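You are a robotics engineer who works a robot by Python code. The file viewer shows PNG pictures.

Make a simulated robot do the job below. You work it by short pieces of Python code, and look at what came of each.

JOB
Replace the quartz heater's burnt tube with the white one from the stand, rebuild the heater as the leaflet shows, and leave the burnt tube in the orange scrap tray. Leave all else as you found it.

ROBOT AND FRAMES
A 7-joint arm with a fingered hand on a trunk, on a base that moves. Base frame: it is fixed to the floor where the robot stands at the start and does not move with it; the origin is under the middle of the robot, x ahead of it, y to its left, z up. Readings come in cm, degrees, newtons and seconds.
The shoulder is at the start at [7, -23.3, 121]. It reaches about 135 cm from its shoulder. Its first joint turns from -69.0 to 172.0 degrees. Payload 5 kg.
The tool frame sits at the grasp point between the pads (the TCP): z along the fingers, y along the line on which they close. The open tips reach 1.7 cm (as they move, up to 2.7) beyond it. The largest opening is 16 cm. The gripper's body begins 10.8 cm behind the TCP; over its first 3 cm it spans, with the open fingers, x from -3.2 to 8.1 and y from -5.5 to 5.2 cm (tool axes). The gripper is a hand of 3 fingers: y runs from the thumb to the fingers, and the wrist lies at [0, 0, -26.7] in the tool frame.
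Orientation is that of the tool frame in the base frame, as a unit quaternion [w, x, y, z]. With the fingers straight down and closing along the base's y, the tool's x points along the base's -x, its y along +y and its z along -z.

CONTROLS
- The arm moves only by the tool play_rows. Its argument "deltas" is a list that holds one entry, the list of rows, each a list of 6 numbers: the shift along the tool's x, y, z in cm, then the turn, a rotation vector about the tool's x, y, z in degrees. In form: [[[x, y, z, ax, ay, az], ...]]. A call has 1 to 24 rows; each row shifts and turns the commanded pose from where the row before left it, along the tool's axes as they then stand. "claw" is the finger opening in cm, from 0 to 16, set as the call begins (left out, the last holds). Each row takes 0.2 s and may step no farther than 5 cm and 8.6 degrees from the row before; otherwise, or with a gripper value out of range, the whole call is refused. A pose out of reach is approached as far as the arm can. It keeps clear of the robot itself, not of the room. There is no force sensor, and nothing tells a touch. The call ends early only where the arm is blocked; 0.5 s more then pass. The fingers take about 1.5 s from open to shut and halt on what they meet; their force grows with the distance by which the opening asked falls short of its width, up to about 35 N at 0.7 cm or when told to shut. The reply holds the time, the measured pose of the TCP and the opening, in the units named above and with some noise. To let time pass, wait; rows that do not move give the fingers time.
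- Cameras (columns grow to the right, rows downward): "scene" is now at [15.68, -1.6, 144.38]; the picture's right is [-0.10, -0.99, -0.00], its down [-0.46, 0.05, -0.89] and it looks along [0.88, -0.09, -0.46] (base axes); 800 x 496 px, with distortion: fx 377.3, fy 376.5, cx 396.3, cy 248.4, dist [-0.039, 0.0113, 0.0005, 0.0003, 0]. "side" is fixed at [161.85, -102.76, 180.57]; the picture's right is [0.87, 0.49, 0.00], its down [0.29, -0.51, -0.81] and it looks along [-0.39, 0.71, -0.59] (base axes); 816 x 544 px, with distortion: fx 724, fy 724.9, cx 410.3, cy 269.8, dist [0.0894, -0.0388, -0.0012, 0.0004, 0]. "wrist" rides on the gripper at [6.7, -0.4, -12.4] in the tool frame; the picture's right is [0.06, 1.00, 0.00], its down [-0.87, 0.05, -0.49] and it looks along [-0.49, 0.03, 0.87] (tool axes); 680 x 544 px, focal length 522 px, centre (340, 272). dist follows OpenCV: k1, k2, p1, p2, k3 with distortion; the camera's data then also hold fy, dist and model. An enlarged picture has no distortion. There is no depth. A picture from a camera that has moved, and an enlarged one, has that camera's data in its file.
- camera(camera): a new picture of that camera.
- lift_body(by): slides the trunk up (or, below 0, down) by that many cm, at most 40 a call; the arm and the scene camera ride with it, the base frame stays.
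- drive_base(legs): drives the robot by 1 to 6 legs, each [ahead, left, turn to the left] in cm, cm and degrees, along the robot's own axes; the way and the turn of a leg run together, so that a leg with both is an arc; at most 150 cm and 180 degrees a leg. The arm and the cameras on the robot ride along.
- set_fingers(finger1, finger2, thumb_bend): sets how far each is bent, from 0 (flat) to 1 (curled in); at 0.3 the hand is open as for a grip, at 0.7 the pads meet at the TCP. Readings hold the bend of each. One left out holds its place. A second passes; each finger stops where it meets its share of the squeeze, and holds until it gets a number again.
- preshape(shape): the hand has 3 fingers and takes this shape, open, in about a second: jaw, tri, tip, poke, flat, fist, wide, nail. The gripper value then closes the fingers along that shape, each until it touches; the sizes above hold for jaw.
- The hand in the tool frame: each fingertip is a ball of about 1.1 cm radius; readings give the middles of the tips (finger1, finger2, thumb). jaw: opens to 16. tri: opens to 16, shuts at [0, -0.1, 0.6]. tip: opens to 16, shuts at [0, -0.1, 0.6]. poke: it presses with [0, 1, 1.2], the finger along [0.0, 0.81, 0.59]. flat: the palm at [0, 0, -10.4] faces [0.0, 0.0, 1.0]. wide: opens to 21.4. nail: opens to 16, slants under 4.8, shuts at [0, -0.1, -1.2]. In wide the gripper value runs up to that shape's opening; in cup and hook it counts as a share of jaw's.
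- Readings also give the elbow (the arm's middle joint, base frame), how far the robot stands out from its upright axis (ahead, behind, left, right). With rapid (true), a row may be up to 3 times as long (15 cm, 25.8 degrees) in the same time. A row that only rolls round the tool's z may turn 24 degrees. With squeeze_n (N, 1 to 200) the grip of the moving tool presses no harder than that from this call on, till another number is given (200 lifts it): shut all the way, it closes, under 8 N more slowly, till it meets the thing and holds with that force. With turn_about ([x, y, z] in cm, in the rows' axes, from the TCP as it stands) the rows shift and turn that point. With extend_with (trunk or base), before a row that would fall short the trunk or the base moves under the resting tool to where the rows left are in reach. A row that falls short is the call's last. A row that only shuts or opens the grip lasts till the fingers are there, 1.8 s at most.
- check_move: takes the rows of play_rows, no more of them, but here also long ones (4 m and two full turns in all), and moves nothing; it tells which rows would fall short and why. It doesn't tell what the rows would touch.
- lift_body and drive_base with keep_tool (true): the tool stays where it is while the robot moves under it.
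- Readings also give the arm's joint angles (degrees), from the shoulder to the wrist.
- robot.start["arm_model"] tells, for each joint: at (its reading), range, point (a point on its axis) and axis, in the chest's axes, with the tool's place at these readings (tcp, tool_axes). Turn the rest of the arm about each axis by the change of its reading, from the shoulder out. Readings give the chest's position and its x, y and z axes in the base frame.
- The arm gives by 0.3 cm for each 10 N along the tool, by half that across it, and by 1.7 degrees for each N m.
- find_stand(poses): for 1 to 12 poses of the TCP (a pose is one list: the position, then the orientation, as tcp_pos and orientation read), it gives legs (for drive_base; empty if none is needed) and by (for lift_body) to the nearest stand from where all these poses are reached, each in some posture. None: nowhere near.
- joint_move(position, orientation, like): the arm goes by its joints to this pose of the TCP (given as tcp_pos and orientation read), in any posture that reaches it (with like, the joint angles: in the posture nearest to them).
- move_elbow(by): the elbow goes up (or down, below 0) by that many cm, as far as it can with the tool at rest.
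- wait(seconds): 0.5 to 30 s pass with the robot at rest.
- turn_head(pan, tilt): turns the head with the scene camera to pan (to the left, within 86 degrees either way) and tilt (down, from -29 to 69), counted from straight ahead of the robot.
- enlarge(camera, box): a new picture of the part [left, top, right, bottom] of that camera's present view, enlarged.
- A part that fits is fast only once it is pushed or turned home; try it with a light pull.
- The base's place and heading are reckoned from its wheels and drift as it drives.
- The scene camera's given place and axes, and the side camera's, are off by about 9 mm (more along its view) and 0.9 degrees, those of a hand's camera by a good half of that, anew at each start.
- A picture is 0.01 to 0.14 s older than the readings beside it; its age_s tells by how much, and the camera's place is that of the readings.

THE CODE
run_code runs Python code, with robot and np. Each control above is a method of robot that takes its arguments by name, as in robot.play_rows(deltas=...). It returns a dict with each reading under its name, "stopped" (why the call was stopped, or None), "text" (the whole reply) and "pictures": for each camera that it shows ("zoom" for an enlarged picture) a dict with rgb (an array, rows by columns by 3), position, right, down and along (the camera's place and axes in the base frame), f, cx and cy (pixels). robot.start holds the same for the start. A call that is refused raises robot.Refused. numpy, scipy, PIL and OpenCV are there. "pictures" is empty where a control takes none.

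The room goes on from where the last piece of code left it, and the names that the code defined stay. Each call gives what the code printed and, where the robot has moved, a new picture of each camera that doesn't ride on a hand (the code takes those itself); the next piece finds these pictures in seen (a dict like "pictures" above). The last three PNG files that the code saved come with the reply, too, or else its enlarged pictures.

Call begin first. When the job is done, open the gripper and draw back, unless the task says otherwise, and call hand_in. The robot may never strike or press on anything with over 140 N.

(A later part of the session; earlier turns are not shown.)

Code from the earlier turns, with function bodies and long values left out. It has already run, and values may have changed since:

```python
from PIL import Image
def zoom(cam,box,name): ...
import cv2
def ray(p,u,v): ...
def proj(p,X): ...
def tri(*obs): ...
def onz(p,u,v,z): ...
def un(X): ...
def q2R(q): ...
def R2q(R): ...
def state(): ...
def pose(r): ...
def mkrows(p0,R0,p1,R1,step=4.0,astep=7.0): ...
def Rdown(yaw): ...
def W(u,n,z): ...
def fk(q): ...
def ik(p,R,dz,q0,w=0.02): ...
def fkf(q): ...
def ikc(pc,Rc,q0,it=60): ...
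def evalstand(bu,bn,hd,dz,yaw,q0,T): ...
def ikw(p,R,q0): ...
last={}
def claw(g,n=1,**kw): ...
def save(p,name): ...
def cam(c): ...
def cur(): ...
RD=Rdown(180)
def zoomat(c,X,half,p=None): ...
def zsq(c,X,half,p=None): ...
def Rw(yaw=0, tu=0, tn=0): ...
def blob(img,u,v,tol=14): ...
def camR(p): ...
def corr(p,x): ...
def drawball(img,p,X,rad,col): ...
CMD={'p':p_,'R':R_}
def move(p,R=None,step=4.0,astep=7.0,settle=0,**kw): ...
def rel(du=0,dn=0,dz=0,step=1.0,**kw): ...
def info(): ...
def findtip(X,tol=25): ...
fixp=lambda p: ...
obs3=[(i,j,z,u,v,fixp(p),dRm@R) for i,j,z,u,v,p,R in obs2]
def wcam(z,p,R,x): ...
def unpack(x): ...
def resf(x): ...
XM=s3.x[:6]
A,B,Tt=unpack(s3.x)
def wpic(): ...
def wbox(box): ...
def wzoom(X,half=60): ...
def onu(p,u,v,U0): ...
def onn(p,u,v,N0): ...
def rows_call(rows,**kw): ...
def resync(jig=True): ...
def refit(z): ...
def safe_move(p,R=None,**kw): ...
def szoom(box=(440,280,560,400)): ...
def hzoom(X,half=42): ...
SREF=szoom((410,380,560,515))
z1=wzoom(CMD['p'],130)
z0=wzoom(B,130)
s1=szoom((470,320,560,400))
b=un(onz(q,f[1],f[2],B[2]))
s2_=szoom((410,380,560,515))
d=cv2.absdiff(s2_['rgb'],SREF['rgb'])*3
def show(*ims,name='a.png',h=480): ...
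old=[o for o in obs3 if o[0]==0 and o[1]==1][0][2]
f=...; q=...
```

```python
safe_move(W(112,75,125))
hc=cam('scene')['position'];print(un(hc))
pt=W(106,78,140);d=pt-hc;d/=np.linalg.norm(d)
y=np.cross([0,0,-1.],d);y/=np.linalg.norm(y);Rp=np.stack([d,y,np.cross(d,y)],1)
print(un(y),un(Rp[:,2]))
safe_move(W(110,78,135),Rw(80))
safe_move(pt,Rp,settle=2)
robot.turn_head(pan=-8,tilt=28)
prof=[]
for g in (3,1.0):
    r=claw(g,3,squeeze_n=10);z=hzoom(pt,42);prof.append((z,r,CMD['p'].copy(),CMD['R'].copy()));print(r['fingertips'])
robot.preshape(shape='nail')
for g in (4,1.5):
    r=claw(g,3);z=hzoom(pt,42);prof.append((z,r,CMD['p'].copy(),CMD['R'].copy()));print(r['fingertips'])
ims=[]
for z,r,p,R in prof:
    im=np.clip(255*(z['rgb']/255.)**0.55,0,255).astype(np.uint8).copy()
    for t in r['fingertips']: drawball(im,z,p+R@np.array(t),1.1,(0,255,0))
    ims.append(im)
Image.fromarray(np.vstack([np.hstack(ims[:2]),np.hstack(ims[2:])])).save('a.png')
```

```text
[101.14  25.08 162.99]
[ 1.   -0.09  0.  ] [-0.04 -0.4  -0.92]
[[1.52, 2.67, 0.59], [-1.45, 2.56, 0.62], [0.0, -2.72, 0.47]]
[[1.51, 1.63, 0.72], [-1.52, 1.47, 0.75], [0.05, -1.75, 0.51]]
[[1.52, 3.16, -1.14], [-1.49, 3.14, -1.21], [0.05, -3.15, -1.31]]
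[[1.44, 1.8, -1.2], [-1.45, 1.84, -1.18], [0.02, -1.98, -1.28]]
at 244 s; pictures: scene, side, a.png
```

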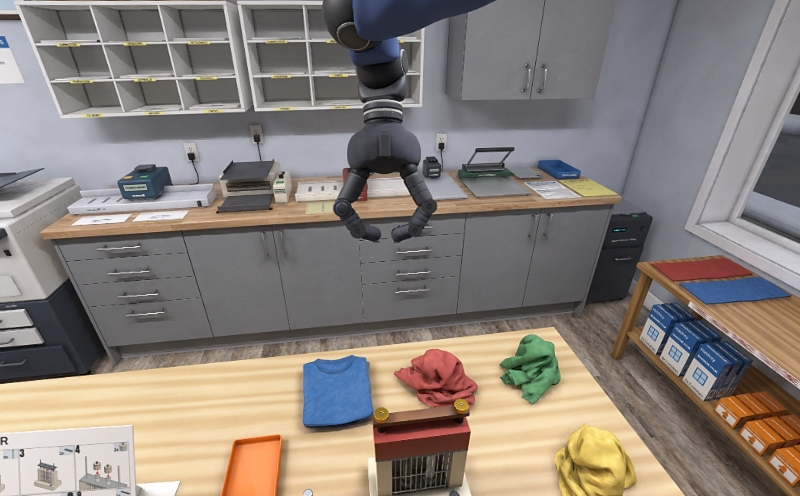

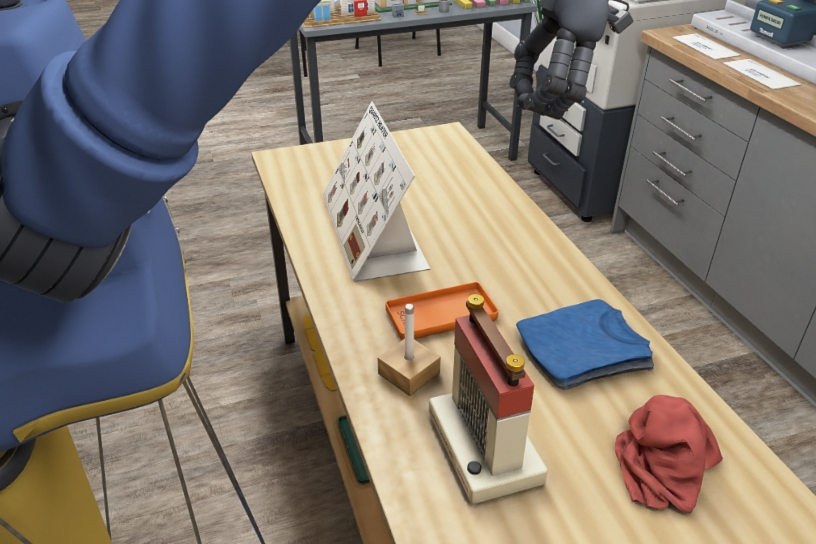

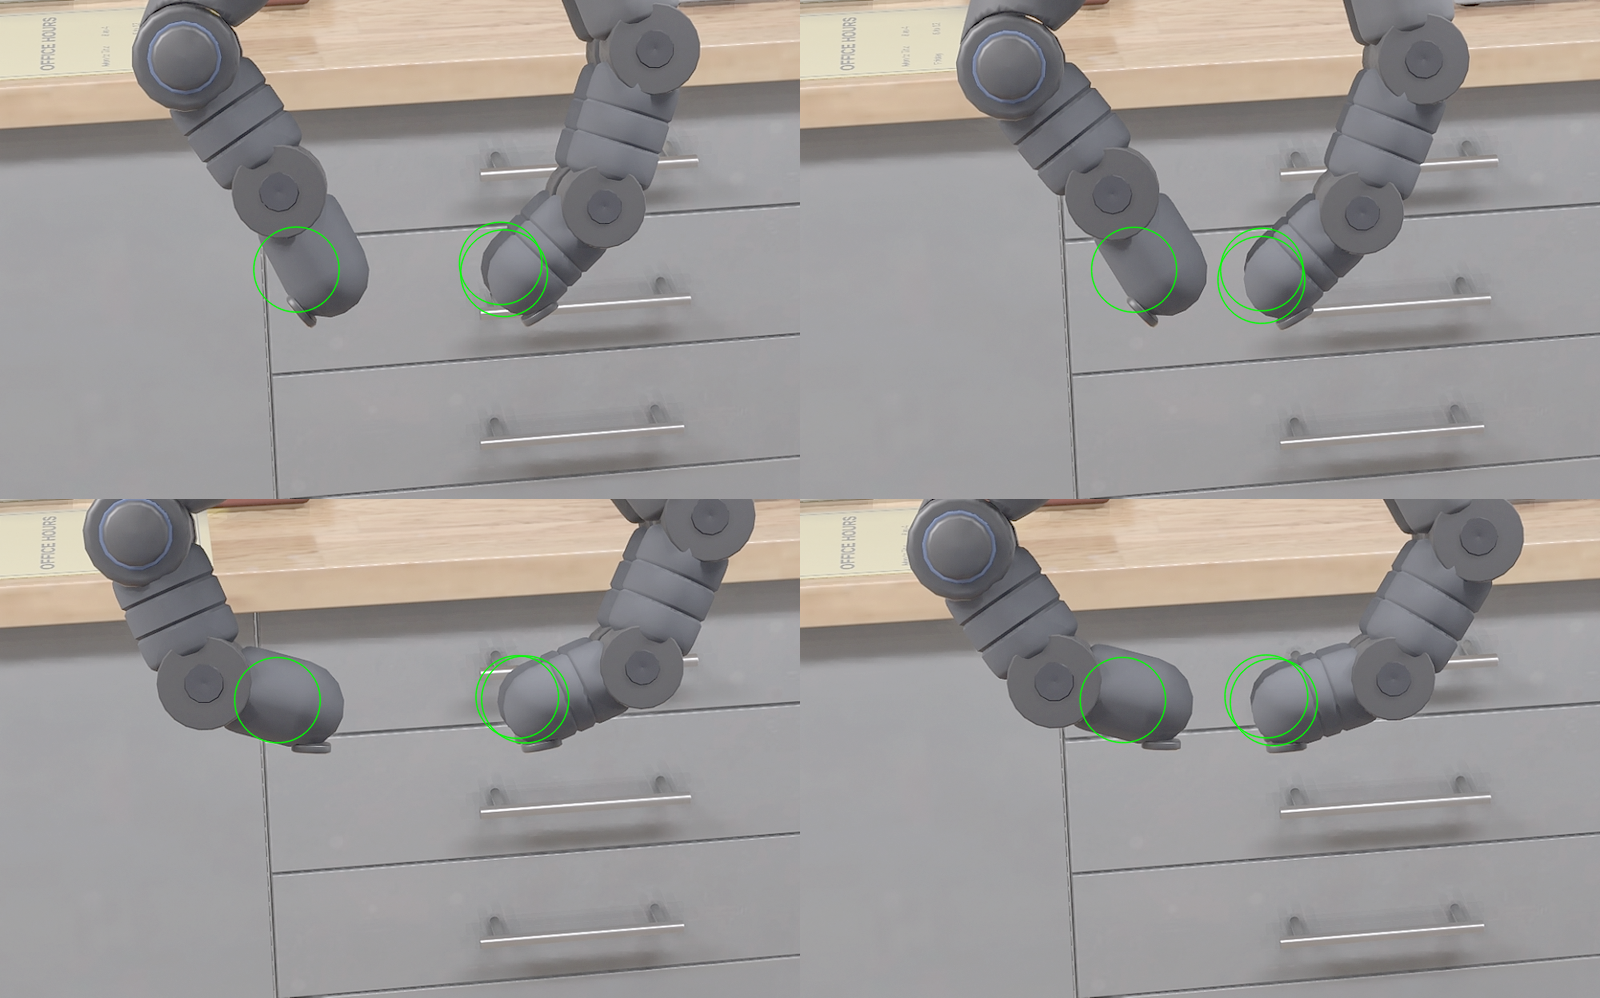

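```python
import os,glob,re
fs=sorted(glob.glob('*_zoom.png'),key=lambda s:int(s.split('_')[0]));print(fs[-24:])
ims=[np.array(Image.open(f).convert('RGB')) for f in fs[-20:-4]]
print([i.shape for i in ims])
sel=[(f,i) for f,i in zip(fs[-20:-4],ims) if i.shape[1]==680]
t=[]
for f,i in sel:
    c=cv2.resize(i[170:350,260:440],(360,360),interpolation=cv2.INTER_CUBIC);cv2.putText(c,f,(5,20),0,0.7,(255,0,0),2);t.append(c)
while len(t)%5: t.append(t[0]*0)
Image.fromarray(np.vstack([np.hstack(t[i:i+5]) for i in range(0,len(t),5)])).save('a.png')
```

```text
[]
[]
Traceback (most recent call last):
  File "code40", line 11, in <module>
    Image.fromarray(np.vstack([np.hstack(t[i:i+5]) for i in range(0,len(t),5)])).save('a.png')
                    ~~~~~~~~~^^^^^^^^^^^^^^^^^^^^^^^^^^^^^^^^^^^^^^^^^^^^^^^^^^
ValueError: need at least one array to concatenate
at 244 s; pictures: none, as the robot has not moved
```

```python
robot.preshape(shape='jaw');claw(5,2)
robot.turn_head(pan=-15,tilt=50)
safe_move(W(112,75,130),Rw(60));safe_move(W(119.4,73.3,112),RD);move(W(119.4,73.3,107.5),settle=2)
def tipat(X):
    f=findtip(X)
    if f is None: return None
    q=wcam(f[0],CMD['p'],CMD['R'],XM);return onz(q,f[1],f[2],X[2])
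b=un(tipat(B));print(b)
move(W(b[0],b[1]+0.1,105.35),step=1,settle=2)
ims=[];sims=[]
for g in (3.4,3.0,2.65,2.3,1.95):
    claw(g,3,squeeze_n=12);info();print('   tip seen',un(tipat(B)))
    ims.append(wzoom(CMD['p'],100));sims.append(szoom((480,335,555,395)))
def grid(rows,name='a.png',w=380):
    o=np.vstack([np.hstack([cv2.resize(i['rgb'] if isinstance(i,dict) else i,(w,int(w*(r[0]['rgb'] if isinstance(r[0],dict) else r[0]).shape[0]/(r[0]['rgb'] if isinstance(r[0],dict) else r[0]).shape[1])),interpolation=cv2.INTER_AREA) for i in r]) for r in rows])
    Image.fromarray(o).save(name)
grid([ims,sims])
```

```text
[119.55  73.18 105.38]
t 257.1 cmd [119.55  73.28 105.35] err [-0.1   0.14 -0.11] [ 0.08 -0.21  0.01] gap 3.34 tips [[1.41, 2.59, 0.62], [-1.51, 2.86, 0.63], [0.04, -2.83, 0.51]]
   tip seen [119.47  73.08 105.38]
t 257.9 cmd [119.55  73.28 105.35] err [-0.1   0.14 -0.11] [ 0.08 -0.21  0.01] gap 2.96 tips [[1.51, 2.44, 0.68], [-1.49, 2.46, 0.63], [0.02, -2.49, 0.36]]
   tip seen [119.47  73.08 105.38]
t 258.7 cmd [119.55  73.28 105.35] err [-0.1   0.14 -0.11] [ 0.08 -0.21  0.01] gap 2.5 tips [[1.56, 2.31, 0.6], [-1.56, 2.22, 0.54], [-0.02, -2.48, 0.56]]
   tip seen [119.47  73.07 105.38]
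t 259.8 cmd [119.55  73.28 105.35] err [ 0.08  0.1  -0.06] [ 0.08 -0.21  0.01] gap 2.25 tips [[1.5, 2.18, 0.67], [-1.54, 2.18, 0.68], [-0.02, -2.37, 0.46]]
Traceback (most recent call last):
  File "code41", line 13, in <module>
    claw(g,3,squeeze_n=12);info();print('   tip seen',un(tipat(B)))
                                                      ~~^^^^^^^^^^
  File "code6", line 4, in un
    def un(X): return np.array([X@U,X@N,X[2]])
                                ~^~
ValueError: matmul: Input operand 0 does not have enough dimensions (has 0, gufunc core with signature (n?,k),(k,m?)->(n?,m?) requires 1)
at 260 s; pictures: scene, side, 492_zoom.png, 493_zoom.png, 496_zoom.png
```

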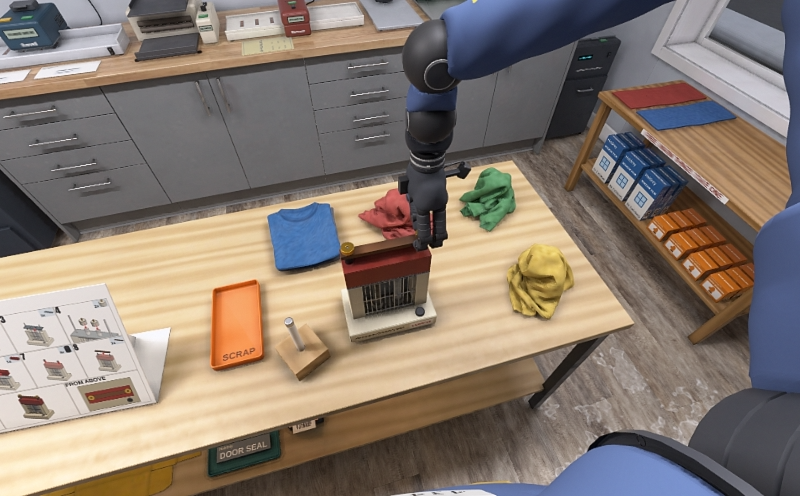

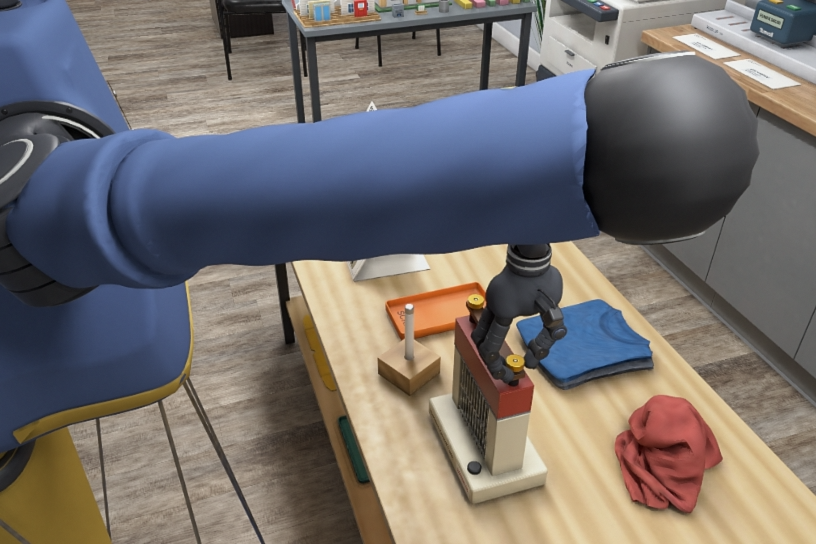

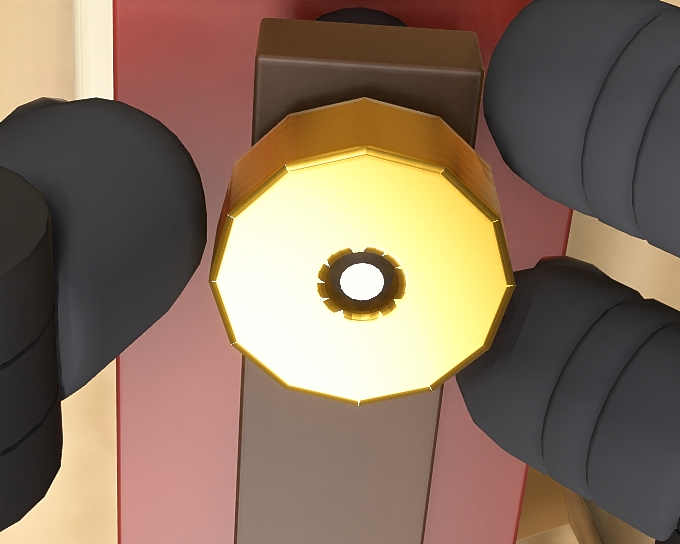

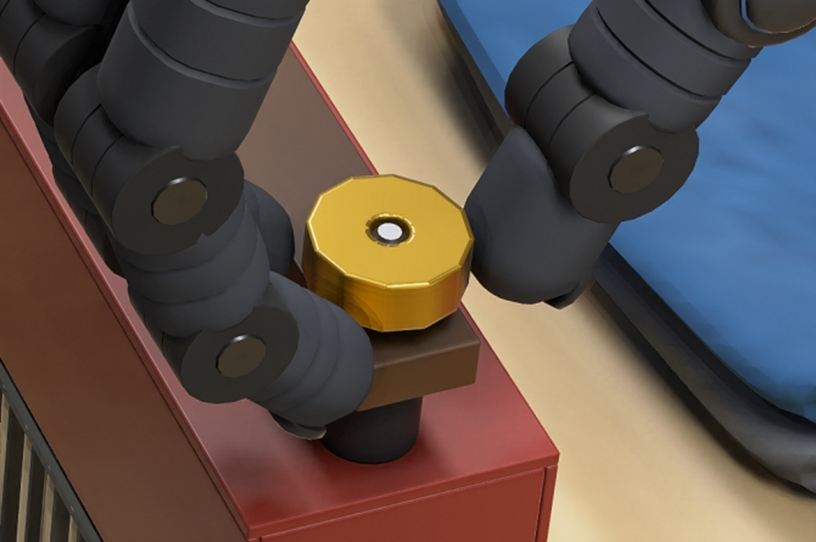

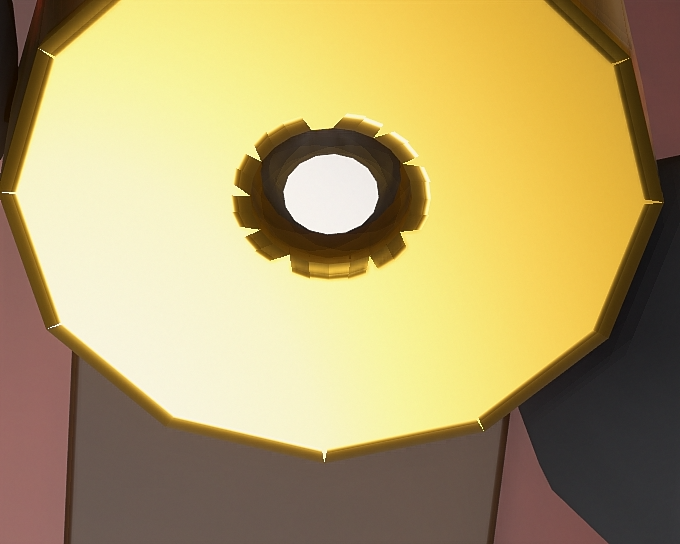

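```python
def grid(rows,name='a.png',w=380):
    G=lambda i: i['rgb'] if isinstance(i,dict) else i
    o=np.vstack([np.hstack([cv2.resize(G(i),(w,int(w*G(r[0]).shape[0]/G(r[0]).shape[1])),interpolation=cv2.INTER_AREA) for i in r]) for r in rows])
    Image.fromarray(o).save(name)
def drawcirc(img,p,C,rad,col=(0,0,255),R=np.eye(3)):
    t=np.linspace(0,2*np.pi,60)[:,None];P=C+rad*(np.cos(t)*R[:,0]+np.sin(t)*R[:,1])
    cv2.polylines(img,[(proj(p,P)*16).astype(np.int32)],True,col,1,cv2.LINE_AA,4)
def shiftcam(p,X,u,v):
    q=dict(p);a,b=proj(p,X);q['cx']=p['cx']+u-a;q['cy']=p['cy']+v-b;return q
zw=wzoom(CMD['p'],130);zs=szoom((480,335,555,395));zh=hzoom(B,42)
Bn=W(119.47,73.08,105.38)
zs=shiftcam(zs,Bn,390,232)
out=[]
tips=np.array([[1.5,2.18,0.62],[-1.5,2.18,0.62],[0,-2.37,0.47]])
for z in (zw,zs):
    im=np.clip(255*(z['rgb']/255.)**0.6,0,255).astype(np.uint8).copy()
    for t in tips: drawball(im,z,CMD['p']+CMD['R']@t,1.1,(0,255,0))
    drawcirc(im,z,Bn,1.4);drawcirc(im,z,Bn-[0,0,1],1.4)
    out.append(im)
show(*out,zh,h=540)
```

```text
at 260 s; pictures: a.png
```

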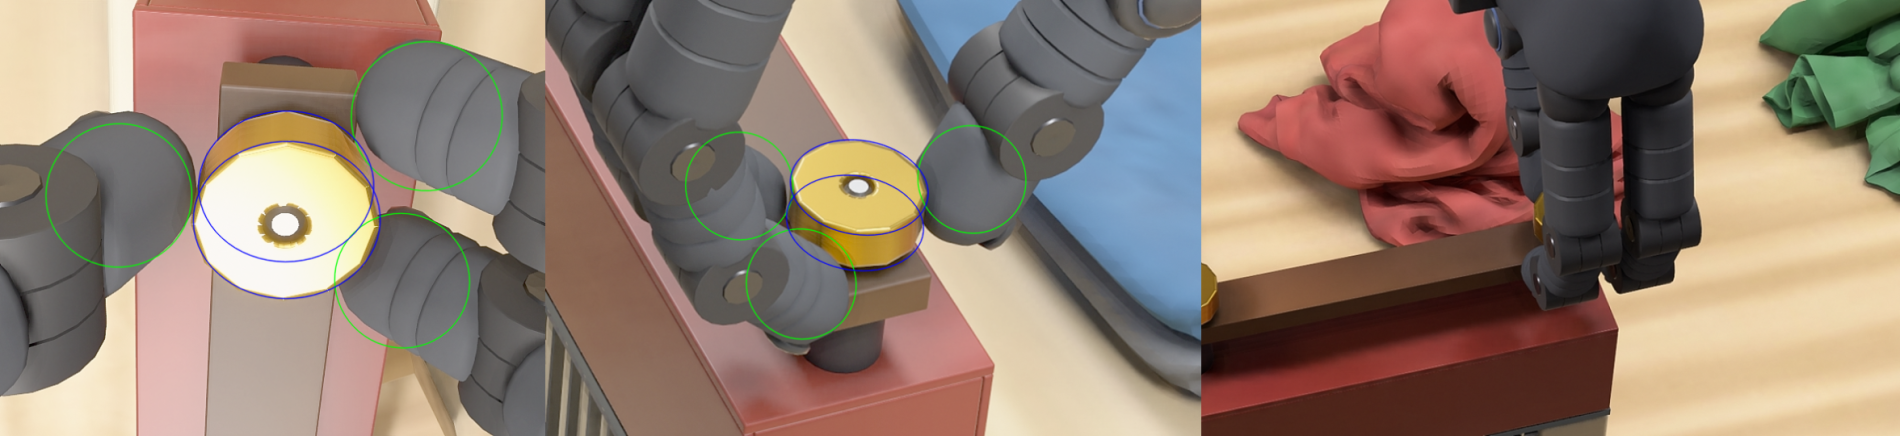

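```python
ims=[];sims=[]
rel(du=-0.08,dn=-0.1,dz=0.1,settle=2)
for g in (1.95,1.6,1.25):
    claw(g,4,squeeze_n=12);info()
    ims.append(wzoom(CMD['p'],100));sims.append(szoom((480,335,555,395)))
grid([ims,sims],w=600)
```

```text
t 261.8 cmd [119.47  73.18 105.45] err [-0.06  0.32  0.47] [ 0.4  -0.09  0.11] gap 1.91 tips [[1.43, 1.74, 0.48], [-1.5, 1.58, 0.52], [0.02, -1.92, 0.45]]
t 263.6 cmd [119.47  73.18 105.45] err [-0.11  0.3   0.26] [ 0.36  0.02 -0.36] gap 1.75 tips [[1.45, 1.44, 0.54], [-1.53, 1.54, 0.53], [0.02, -1.79, 0.27]]
t 264.8 cmd [119.47  73.18 105.45] err [-0.15  0.29  0.26] [ 0.47  0.06 -0.25] gap 1.6 tips [[1.45, 1.44, 0.54], [-1.53, 1.54, 0.53], [0.05, -1.75, 0.32]]
at 265 s; pictures: scene, side, a.png
```

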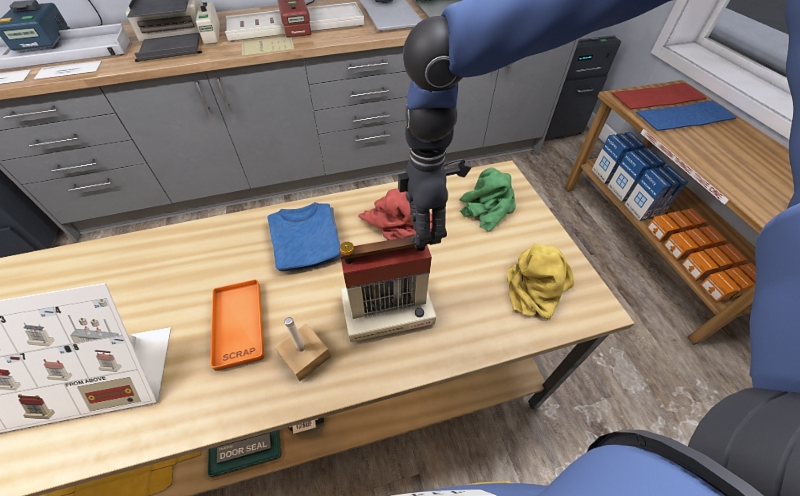

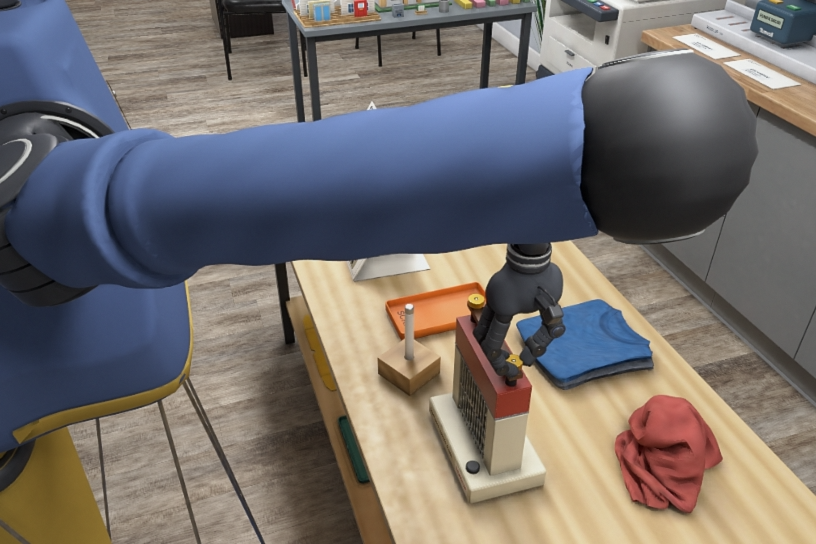

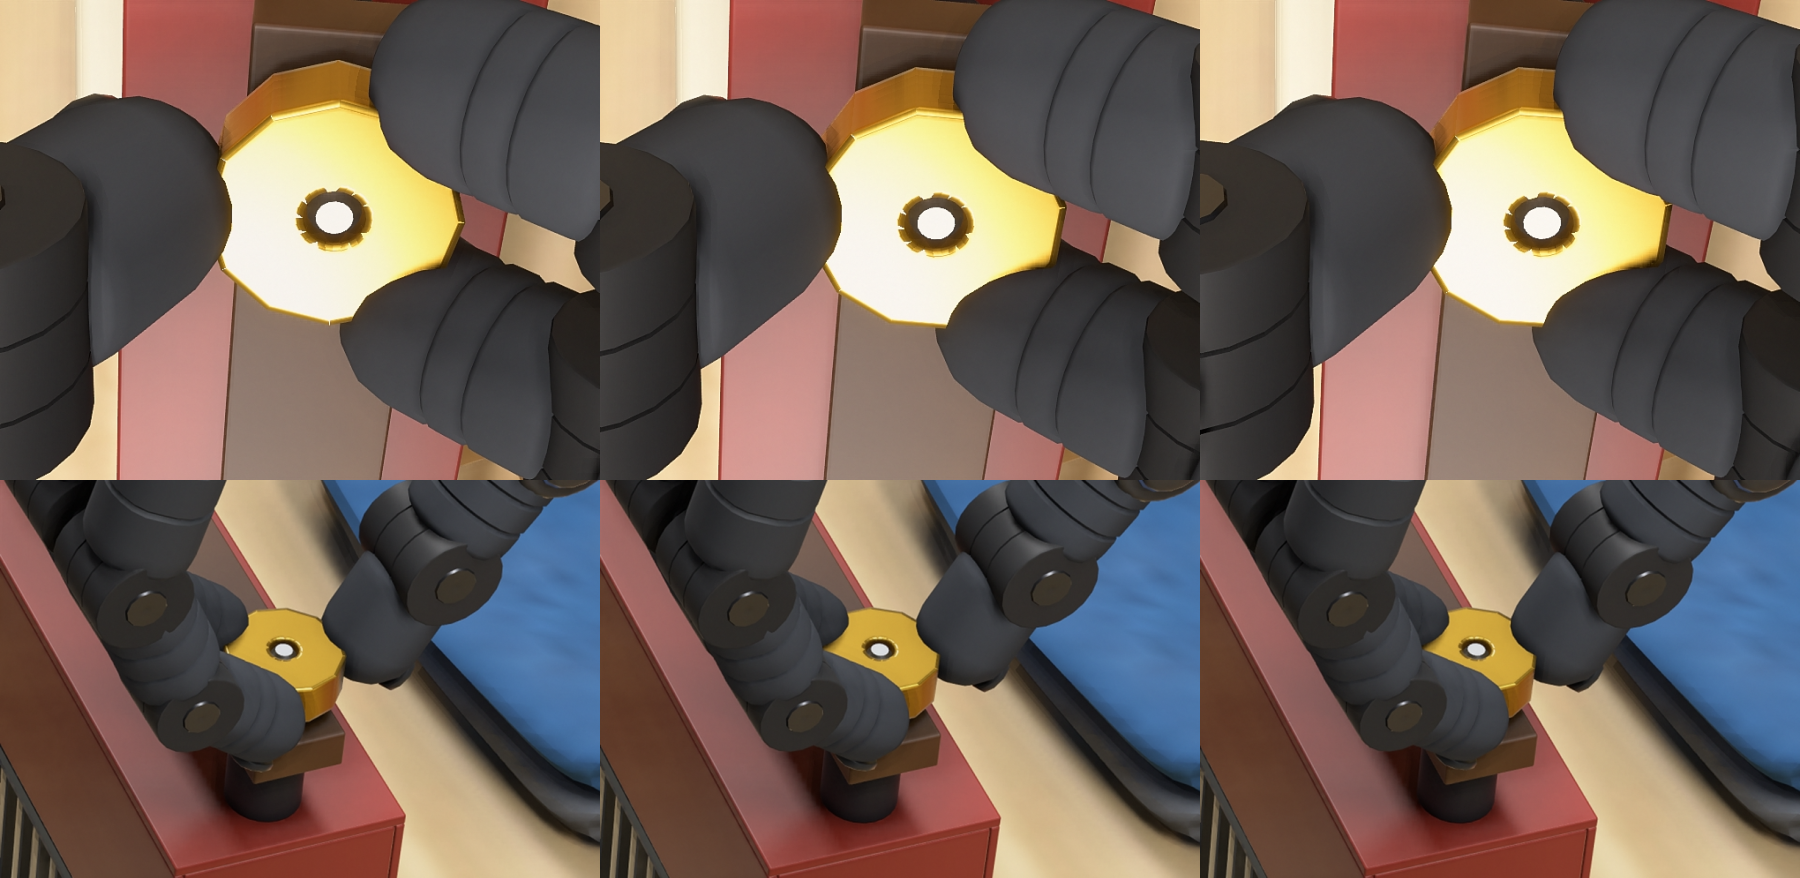

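```python
print(last['r']['text'])
claw(3.6,4);info();print(last['r']['bend'])
def findtip(X,tol=25):
    z=wzoom(X,46);u,v=proj(z,X)
    img=z['rgb']
    g=((img.min(2)>125)&(np.ptp(img.astype(int),axis=2)<22)).astype(np.uint8)
    g=cv2.morphologyEx(g,cv2.MORPH_OPEN,np.ones((5,5),np.uint8))
    n,lab,st,ce=cv2.connectedComponentsWithStats(g)
    c=[(np.hypot(ce[i][0]-u,ce[i][1]-v),i) for i in range(1,n) if 400<st[i,4]<12000 and st[i,4]>0.65*st[i,2]*st[i,3]]
    if not c or min(c)[0]>170: return None
    i=min(c)[1];return z,ce[i][0],ce[i][1],st[i,4]
B=tipat(B);print(un(B))
show(wzoom(CMD['p'],100),szoom((480,335,555,395)))
```

```text
time: 264.8
tcp_pos: [137.74, -25.73, 105.71]
orientation: [-0.004, 0.932, -0.362, 0.001]
finger_gap: 1.6
shape: jaw
bend: [0.68, 0.68, 0.66]
fingertips: [[1.45, 1.44, 0.54], [-1.53, 1.54, 0.53], [0.05, -1.75, 0.32]]
joint angles: [115.1, 39.0, -125.6, 124.0, -63.6, 5.1, -10.5]
elbow: [154.76, -60.3, 160.54]
joints allow a turn about the tool's z of: [180.0, -160.0]
trunk travel left (down, up): [-82.2, 11.8]
robot x, y, heading: [79.9, -57.66, 46.7]
stands out: [70.2, 28.0, 28.0, 66.5]
chest position: [80.8, -57.58, 143.08]
chest axes: [[0.6843, 0.7292, -0.0038], [-0.7292, 0.6843, 0.0037], [0.0053, 0.0002, 1.0]]
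head pan, tilt: [-14.9, 50.0]
t 270.3 cmd [119.47  73.18 105.45] err [ 0.07  0.1  -0.07] [ 0.19 -0.17 -0.1 ] gap 3.58 tips [[1.53, 2.84, 0.55], [-1.46, 2.77, 0.59], [-0.01, -2.87, 0.51]]
[0.61, 0.61, 0.61]
[119.28  72.76 105.38]
at 270 s; pictures: scene, side, a.png
```

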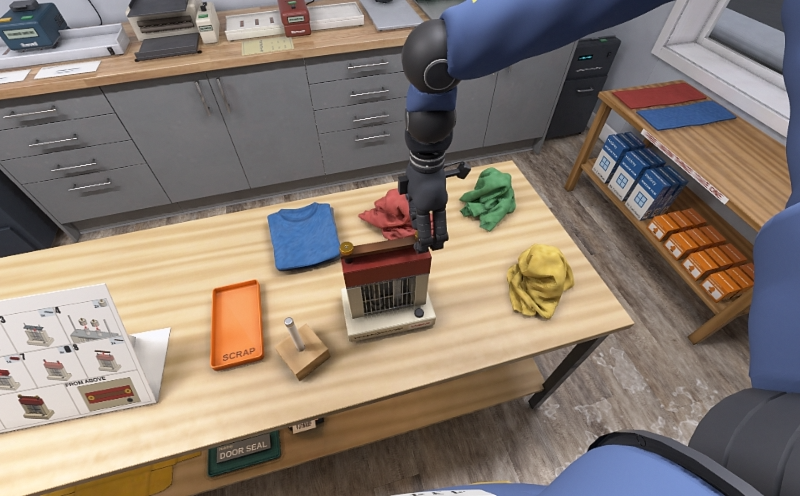

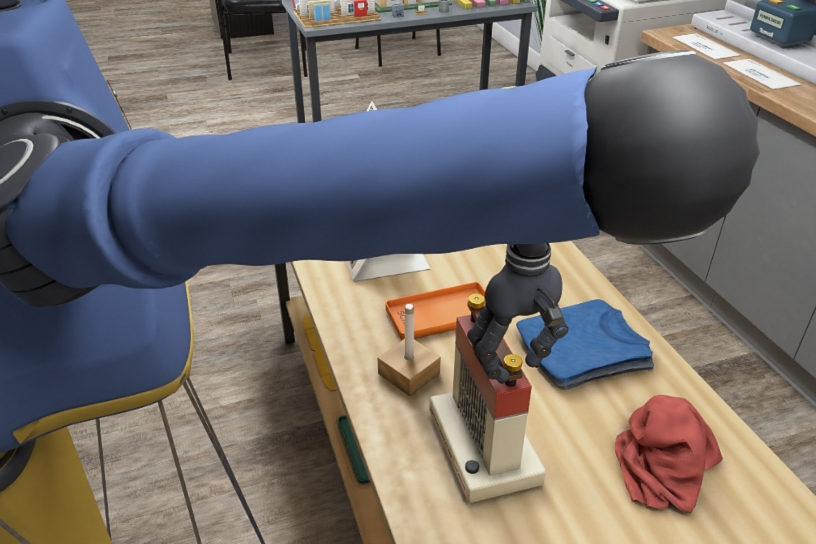

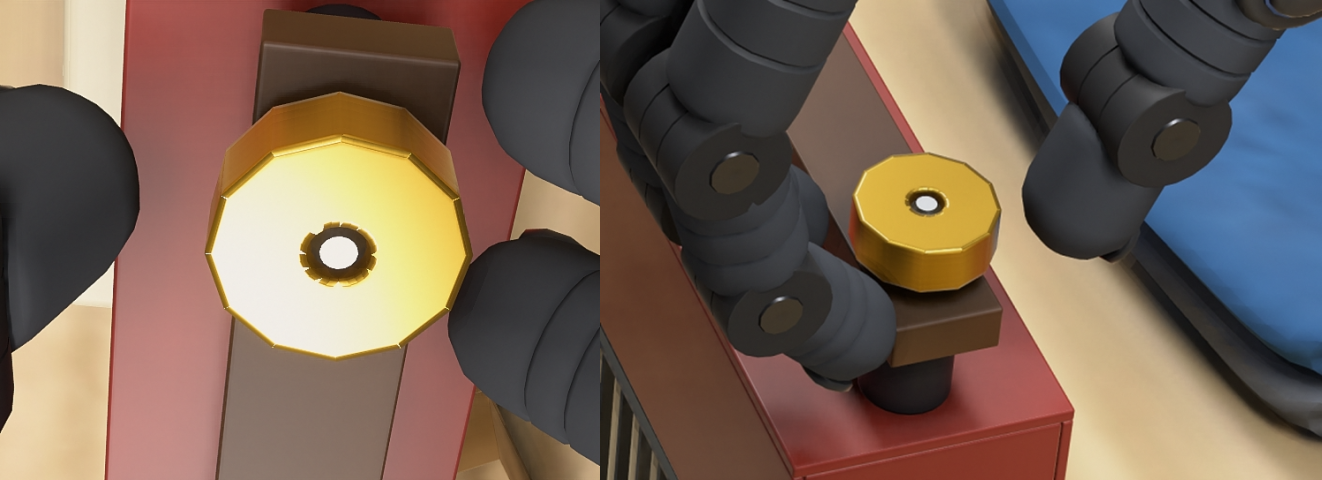

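```python
move(B+W(0,0.25,0.22),settle=2,step=0.5);claw(3.6,1,squeeze_n=2)
def intool(X): return CMD['R'].T@(X-CMD['p'])
print('nut in tool',intool(tipat(B)))
ims=[]
def sf(**kw):
    r=robot.set_fingers(**kw);last['r']=r;p,R=pose(r)
    print(kw,r['time'],r['bend'],r['fingertips'],'err',un(p-CMD['p']));return r
for kw in (dict(thumb_bend=0.68),dict(finger1=0.70,finger2=0.70)):
    sf(**kw);last['r']=state();print(last['r']['bend'],last['r']['fingertips']);print('nut in tool',intool(tipat(B)));ims.append(wzoom(CMD['p'],100));ims.append(szoom((480,335,555,395)))
show(*ims)
```

```text
nut in tool [-0.01  0.29  0.22]
{'thumb_bend': 0.68} 272.2 [0.61, 0.61, 0.62] [[1.53, 2.84, 0.55], [-1.46, 2.77, 0.59], [0.08, -2.8, 0.45]] err [ 0.11  0.14 -0.29]
[0.61, 0.61, 0.62] [[1.53, 2.84, 0.55], [-1.46, 2.77, 0.59], [-0.03, -2.69, 0.55]]
nut in tool [-0.01  0.29  0.22]
{'finger1': 0.7, 'finger2': 0.7} 274.0 [0.62, 0.62, 0.64] [[1.52, 2.59, 0.57], [-1.53, 2.58, 0.56], [0.01, -2.43, 0.49]] err [ 0.11  0.14 -0.29]
[0.63, 0.63, 0.64] [[1.53, 2.52, 0.58], [-1.58, 2.46, 0.59], [0.01, -2.28, 0.46]]
nut in tool [-0.01  0.3   0.22]
at 275 s; pictures: scene, side, a.png
```

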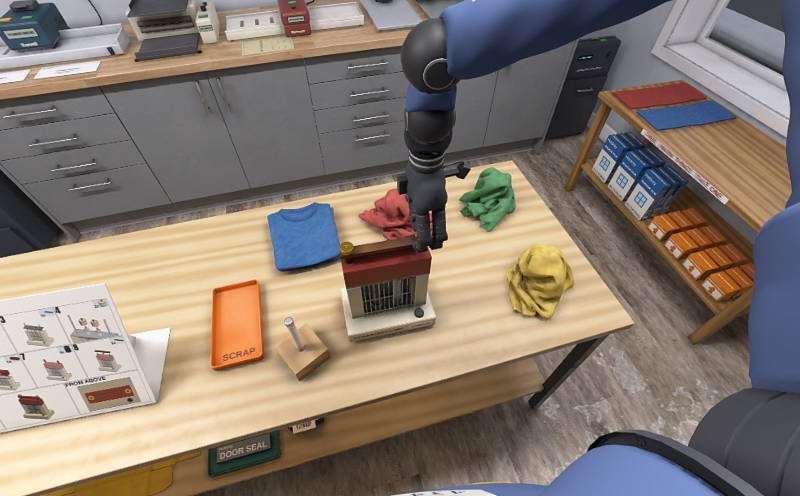

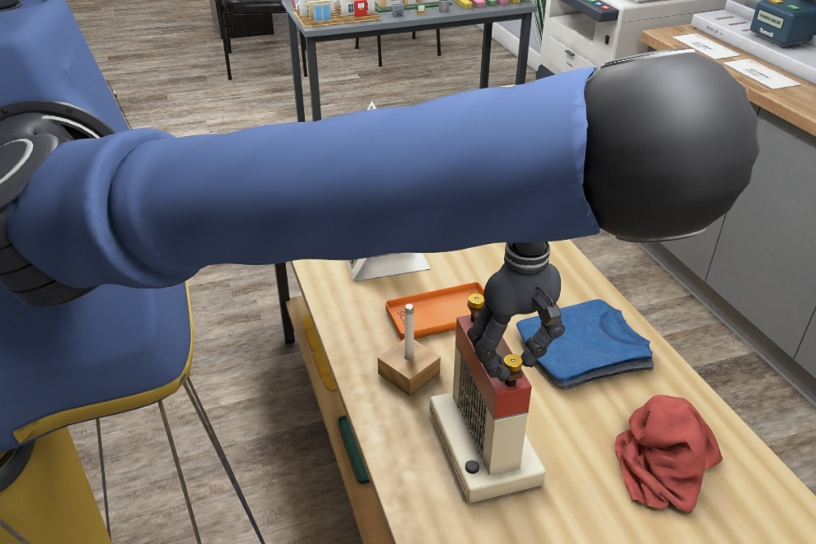

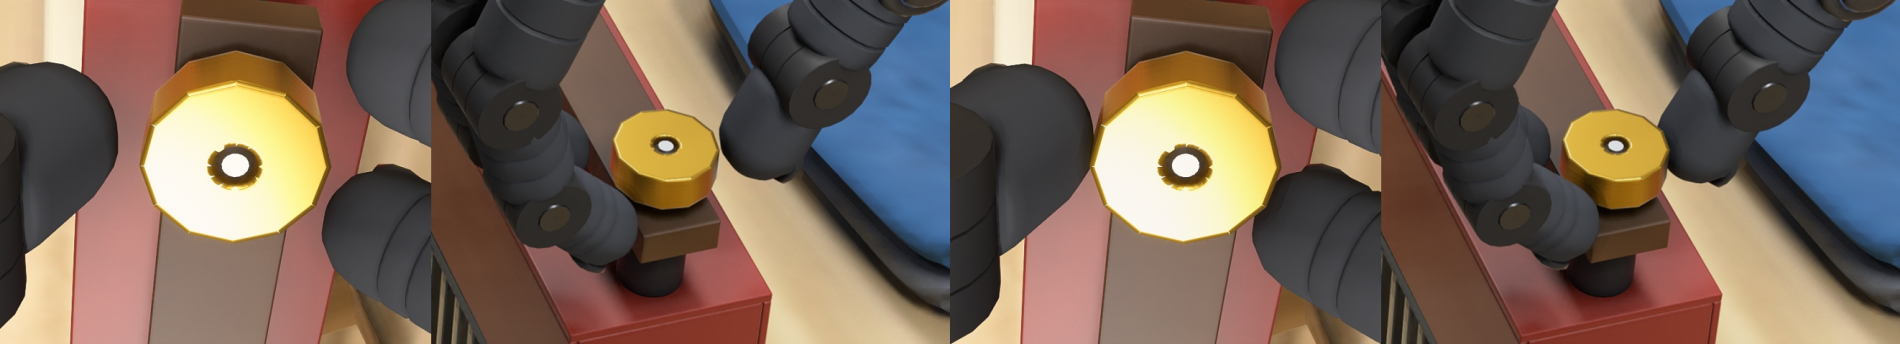

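```python
ims=[]
for k in range(8):
    r=robot.wait(seconds=0.7);last['r']=r;t=tipat(B)
    print(r['time'],r['bend'],r['finger_gap'],r['fingertips'],un(np.array(r['tcp_pos'])-CMD['p']),None if t is None else intool(t))
    if k in (2,7): ims.append(wzoom(CMD['p'],100));ims.append(szoom((480,335,555,395)))
show(*ims)
```

```text
275.2 [0.64, 0.64, 0.65] 3.35 [[1.53, 2.43, 0.56], [-1.44, 2.29, 0.64], [-0.09, -2.22, 0.42]] [ 0.1   0.16 -0.28] [-0.01  0.31  0.22]
275.9 [0.64, 0.64, 0.65] 3.16 [[1.57, 2.23, 0.57], [-1.52, 2.18, 0.63], [-0.09, -2.22, 0.42]] [ 0.11  0.15 -0.26] [0.   0.31 0.22]
276.6 [0.65, 0.65, 0.65] 3.09 [[1.52, 2.11, 0.55], [-1.51, 2.04, 0.45], [-0.09, -2.22, 0.42]] [ 0.13  0.17 -0.23] [-0.01  0.32  0.22]
277.3 [0.65, 0.66, 0.66] 3.02 [[1.49, 2.04, 0.52], [-1.57, 1.98, 0.62], [-0.09, -2.22, 0.42]] [ 0.17  0.26 -0.02] [0.01 0.29 0.22]
278.0 [0.66, 0.66, 0.66] 2.96 [[1.49, 2.04, 0.52], [-1.57, 1.98, 0.62], [-0.09, -2.22, 0.42]] [ 0.19  0.25 -0.  ] [0.01 0.27 0.22]
278.7 [0.66, 0.66, 0.66] 2.92 [[1.49, 1.83, 0.59], [-1.48, 1.93, 0.55], [-0.09, -2.22, 0.42]] [ 0.2   0.25 -0.  ] [-0.    0.27  0.22]
279.4 [0.66, 0.66, 0.66] 2.85 [[1.47, 1.8, 0.65], [-1.48, 1.93, 0.55], [0.0, -2.21, 0.58]] [0.21 0.25 0.01] [-0.01  0.26  0.22]
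280.1 [0.66, 0.66, 0.66] 2.84 [[1.47, 1.8, 0.65], [-1.48, 1.93, 0.55], [0.0, -2.21, 0.58]] [0.22 0.24 0.01] [-0.01  0.26  0.22]
at 280 s; pictures: scene, side, a.png
```

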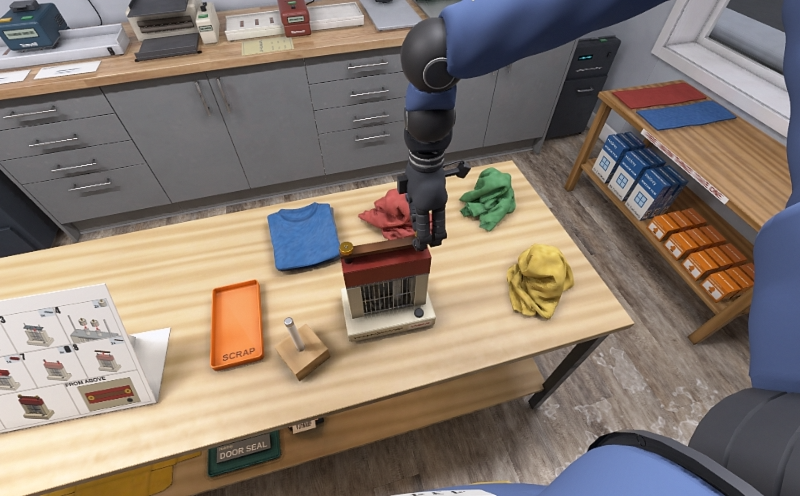

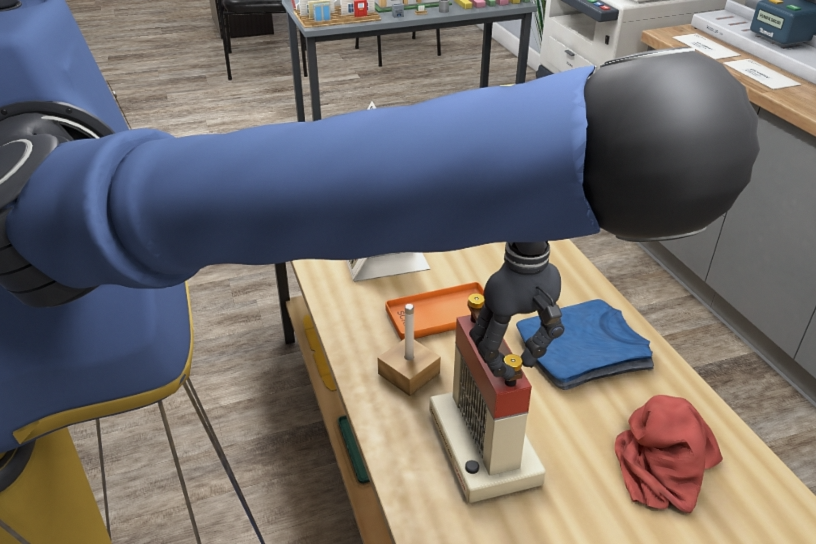

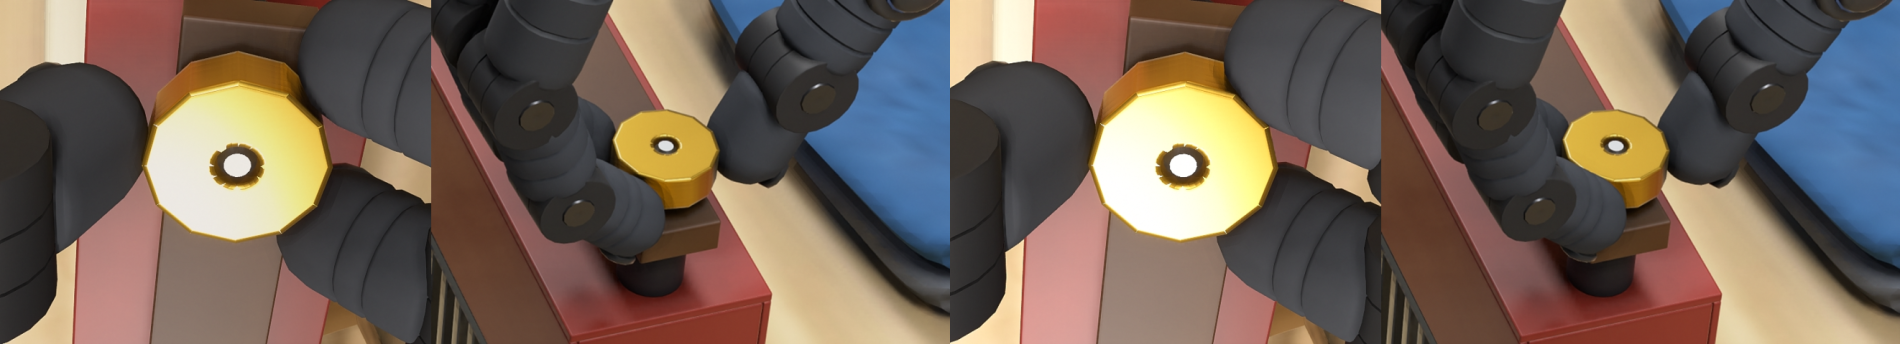

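```python
ims=[];sims=[]
for k in range(3):
    rel(dz=0.2,step=0.1,settle=2);info();ims.append(wzoom(CMD['p'],100));sims.append(szoom((480,335,555,395)))
grid([ims,sims],w=560)
```

```text
t 281.4 cmd [119.28  73.01 105.8 ] err [ 0.16  0.07 -0.  ] [ 0.08 -0.21  0.26] gap 2.83 tips [[1.47, 1.8, 0.65], [-1.48, 1.93, 0.55], [-0.01, -2.31, 0.64]]
t 283.5 cmd [119.28  73.01 106.  ] err [-0.    0.05 -0.1 ] [ 0.19 -0.17  0.11] gap 2.38 tips [[1.57, 1.68, 0.73], [-1.47, 1.5, 0.52], [0.03, -1.92, 0.52]]
t 284.7 cmd [119.28  73.01 106.2 ] err [-0.02  0.02 -0.27] [ 0.04 -0.11  0.01] gap 2.33 tips [[1.48, 1.57, 0.65], [-1.49, 1.35, 0.55], [0.03, -1.92, 0.52]]
at 285 s; pictures: scene, side, a.png
```

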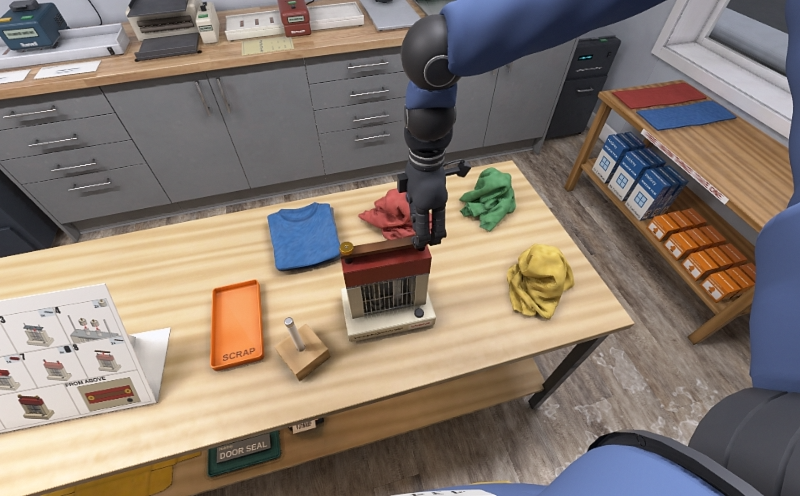

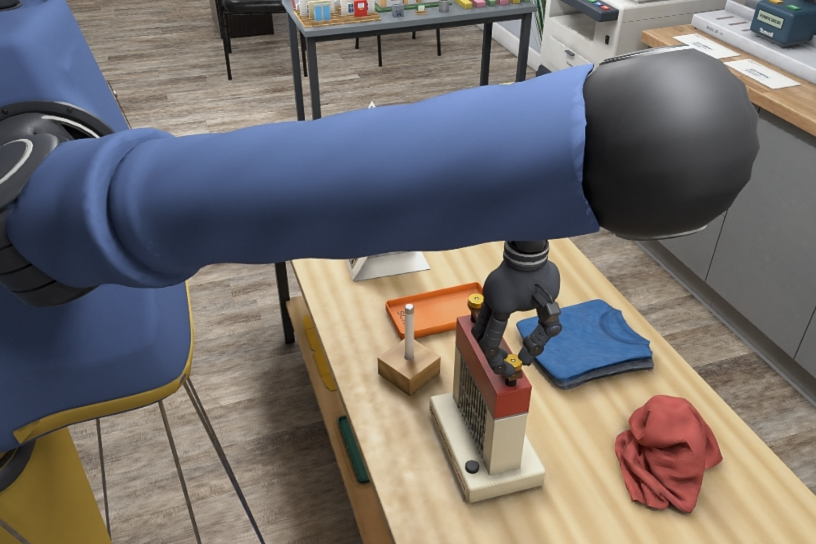

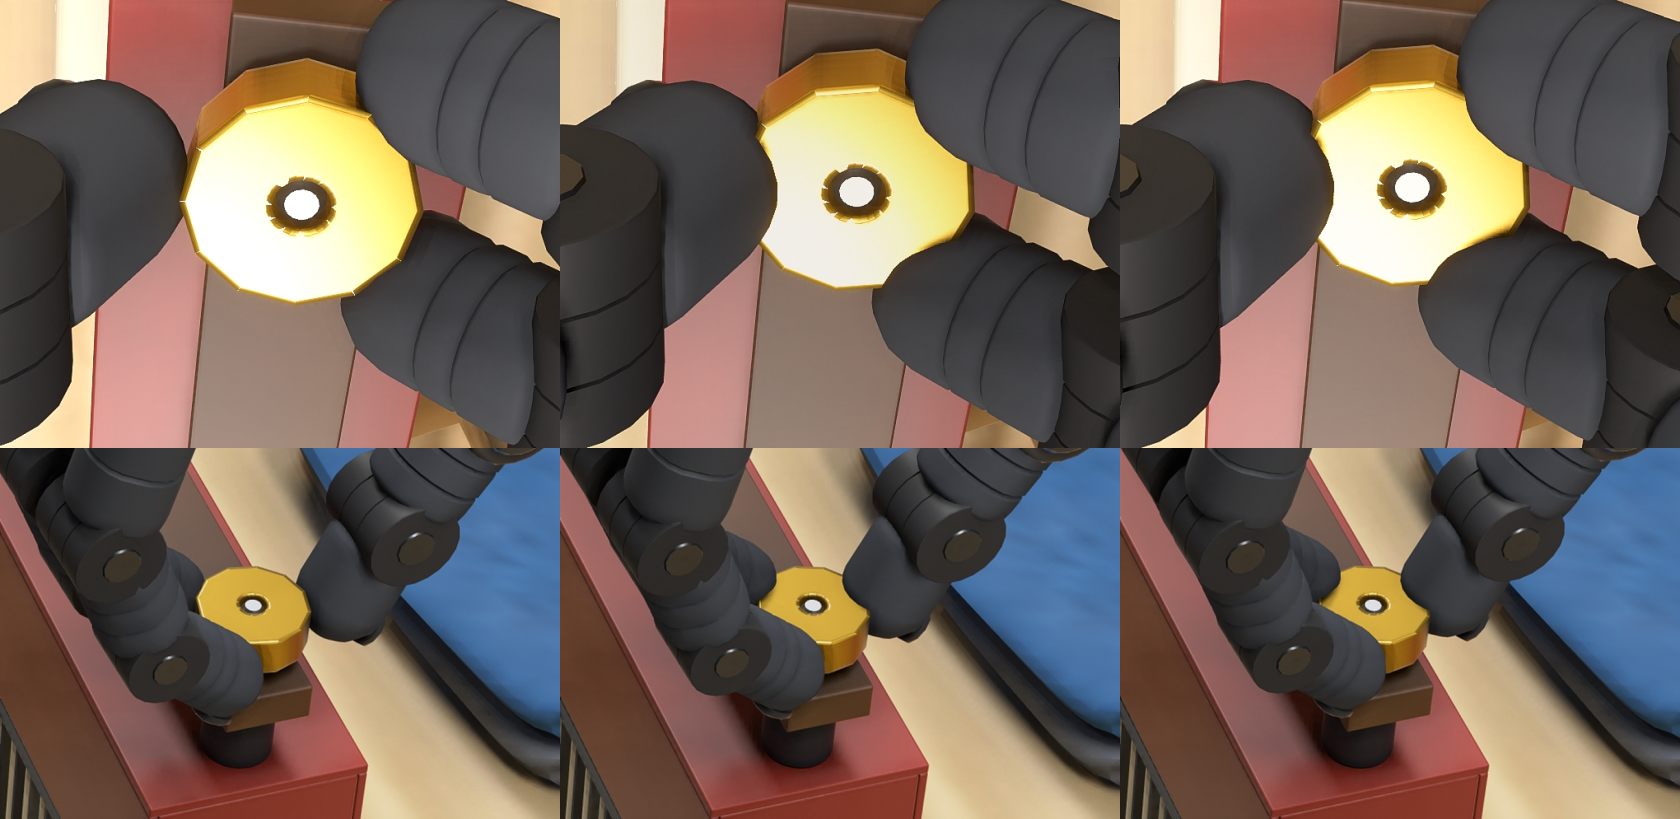

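```python
zlow0=z if False else None
claw(5,3,squeeze_n=10)
move(W(119.3,73,111));claw(8,1)
safe_move(W(128,72.6,111),Rw(0,0,10));safe_move(W(128,72.6,102.5),Rw(0,0,28),settle=3)
zl=wzoom(B-[0,0,0.9],46)
zl2=wzoom(A-[0,0,0.9],46)
show(zl,zl2,h=544)
```

```text
at 291 s; pictures: scene, side, a.png
```

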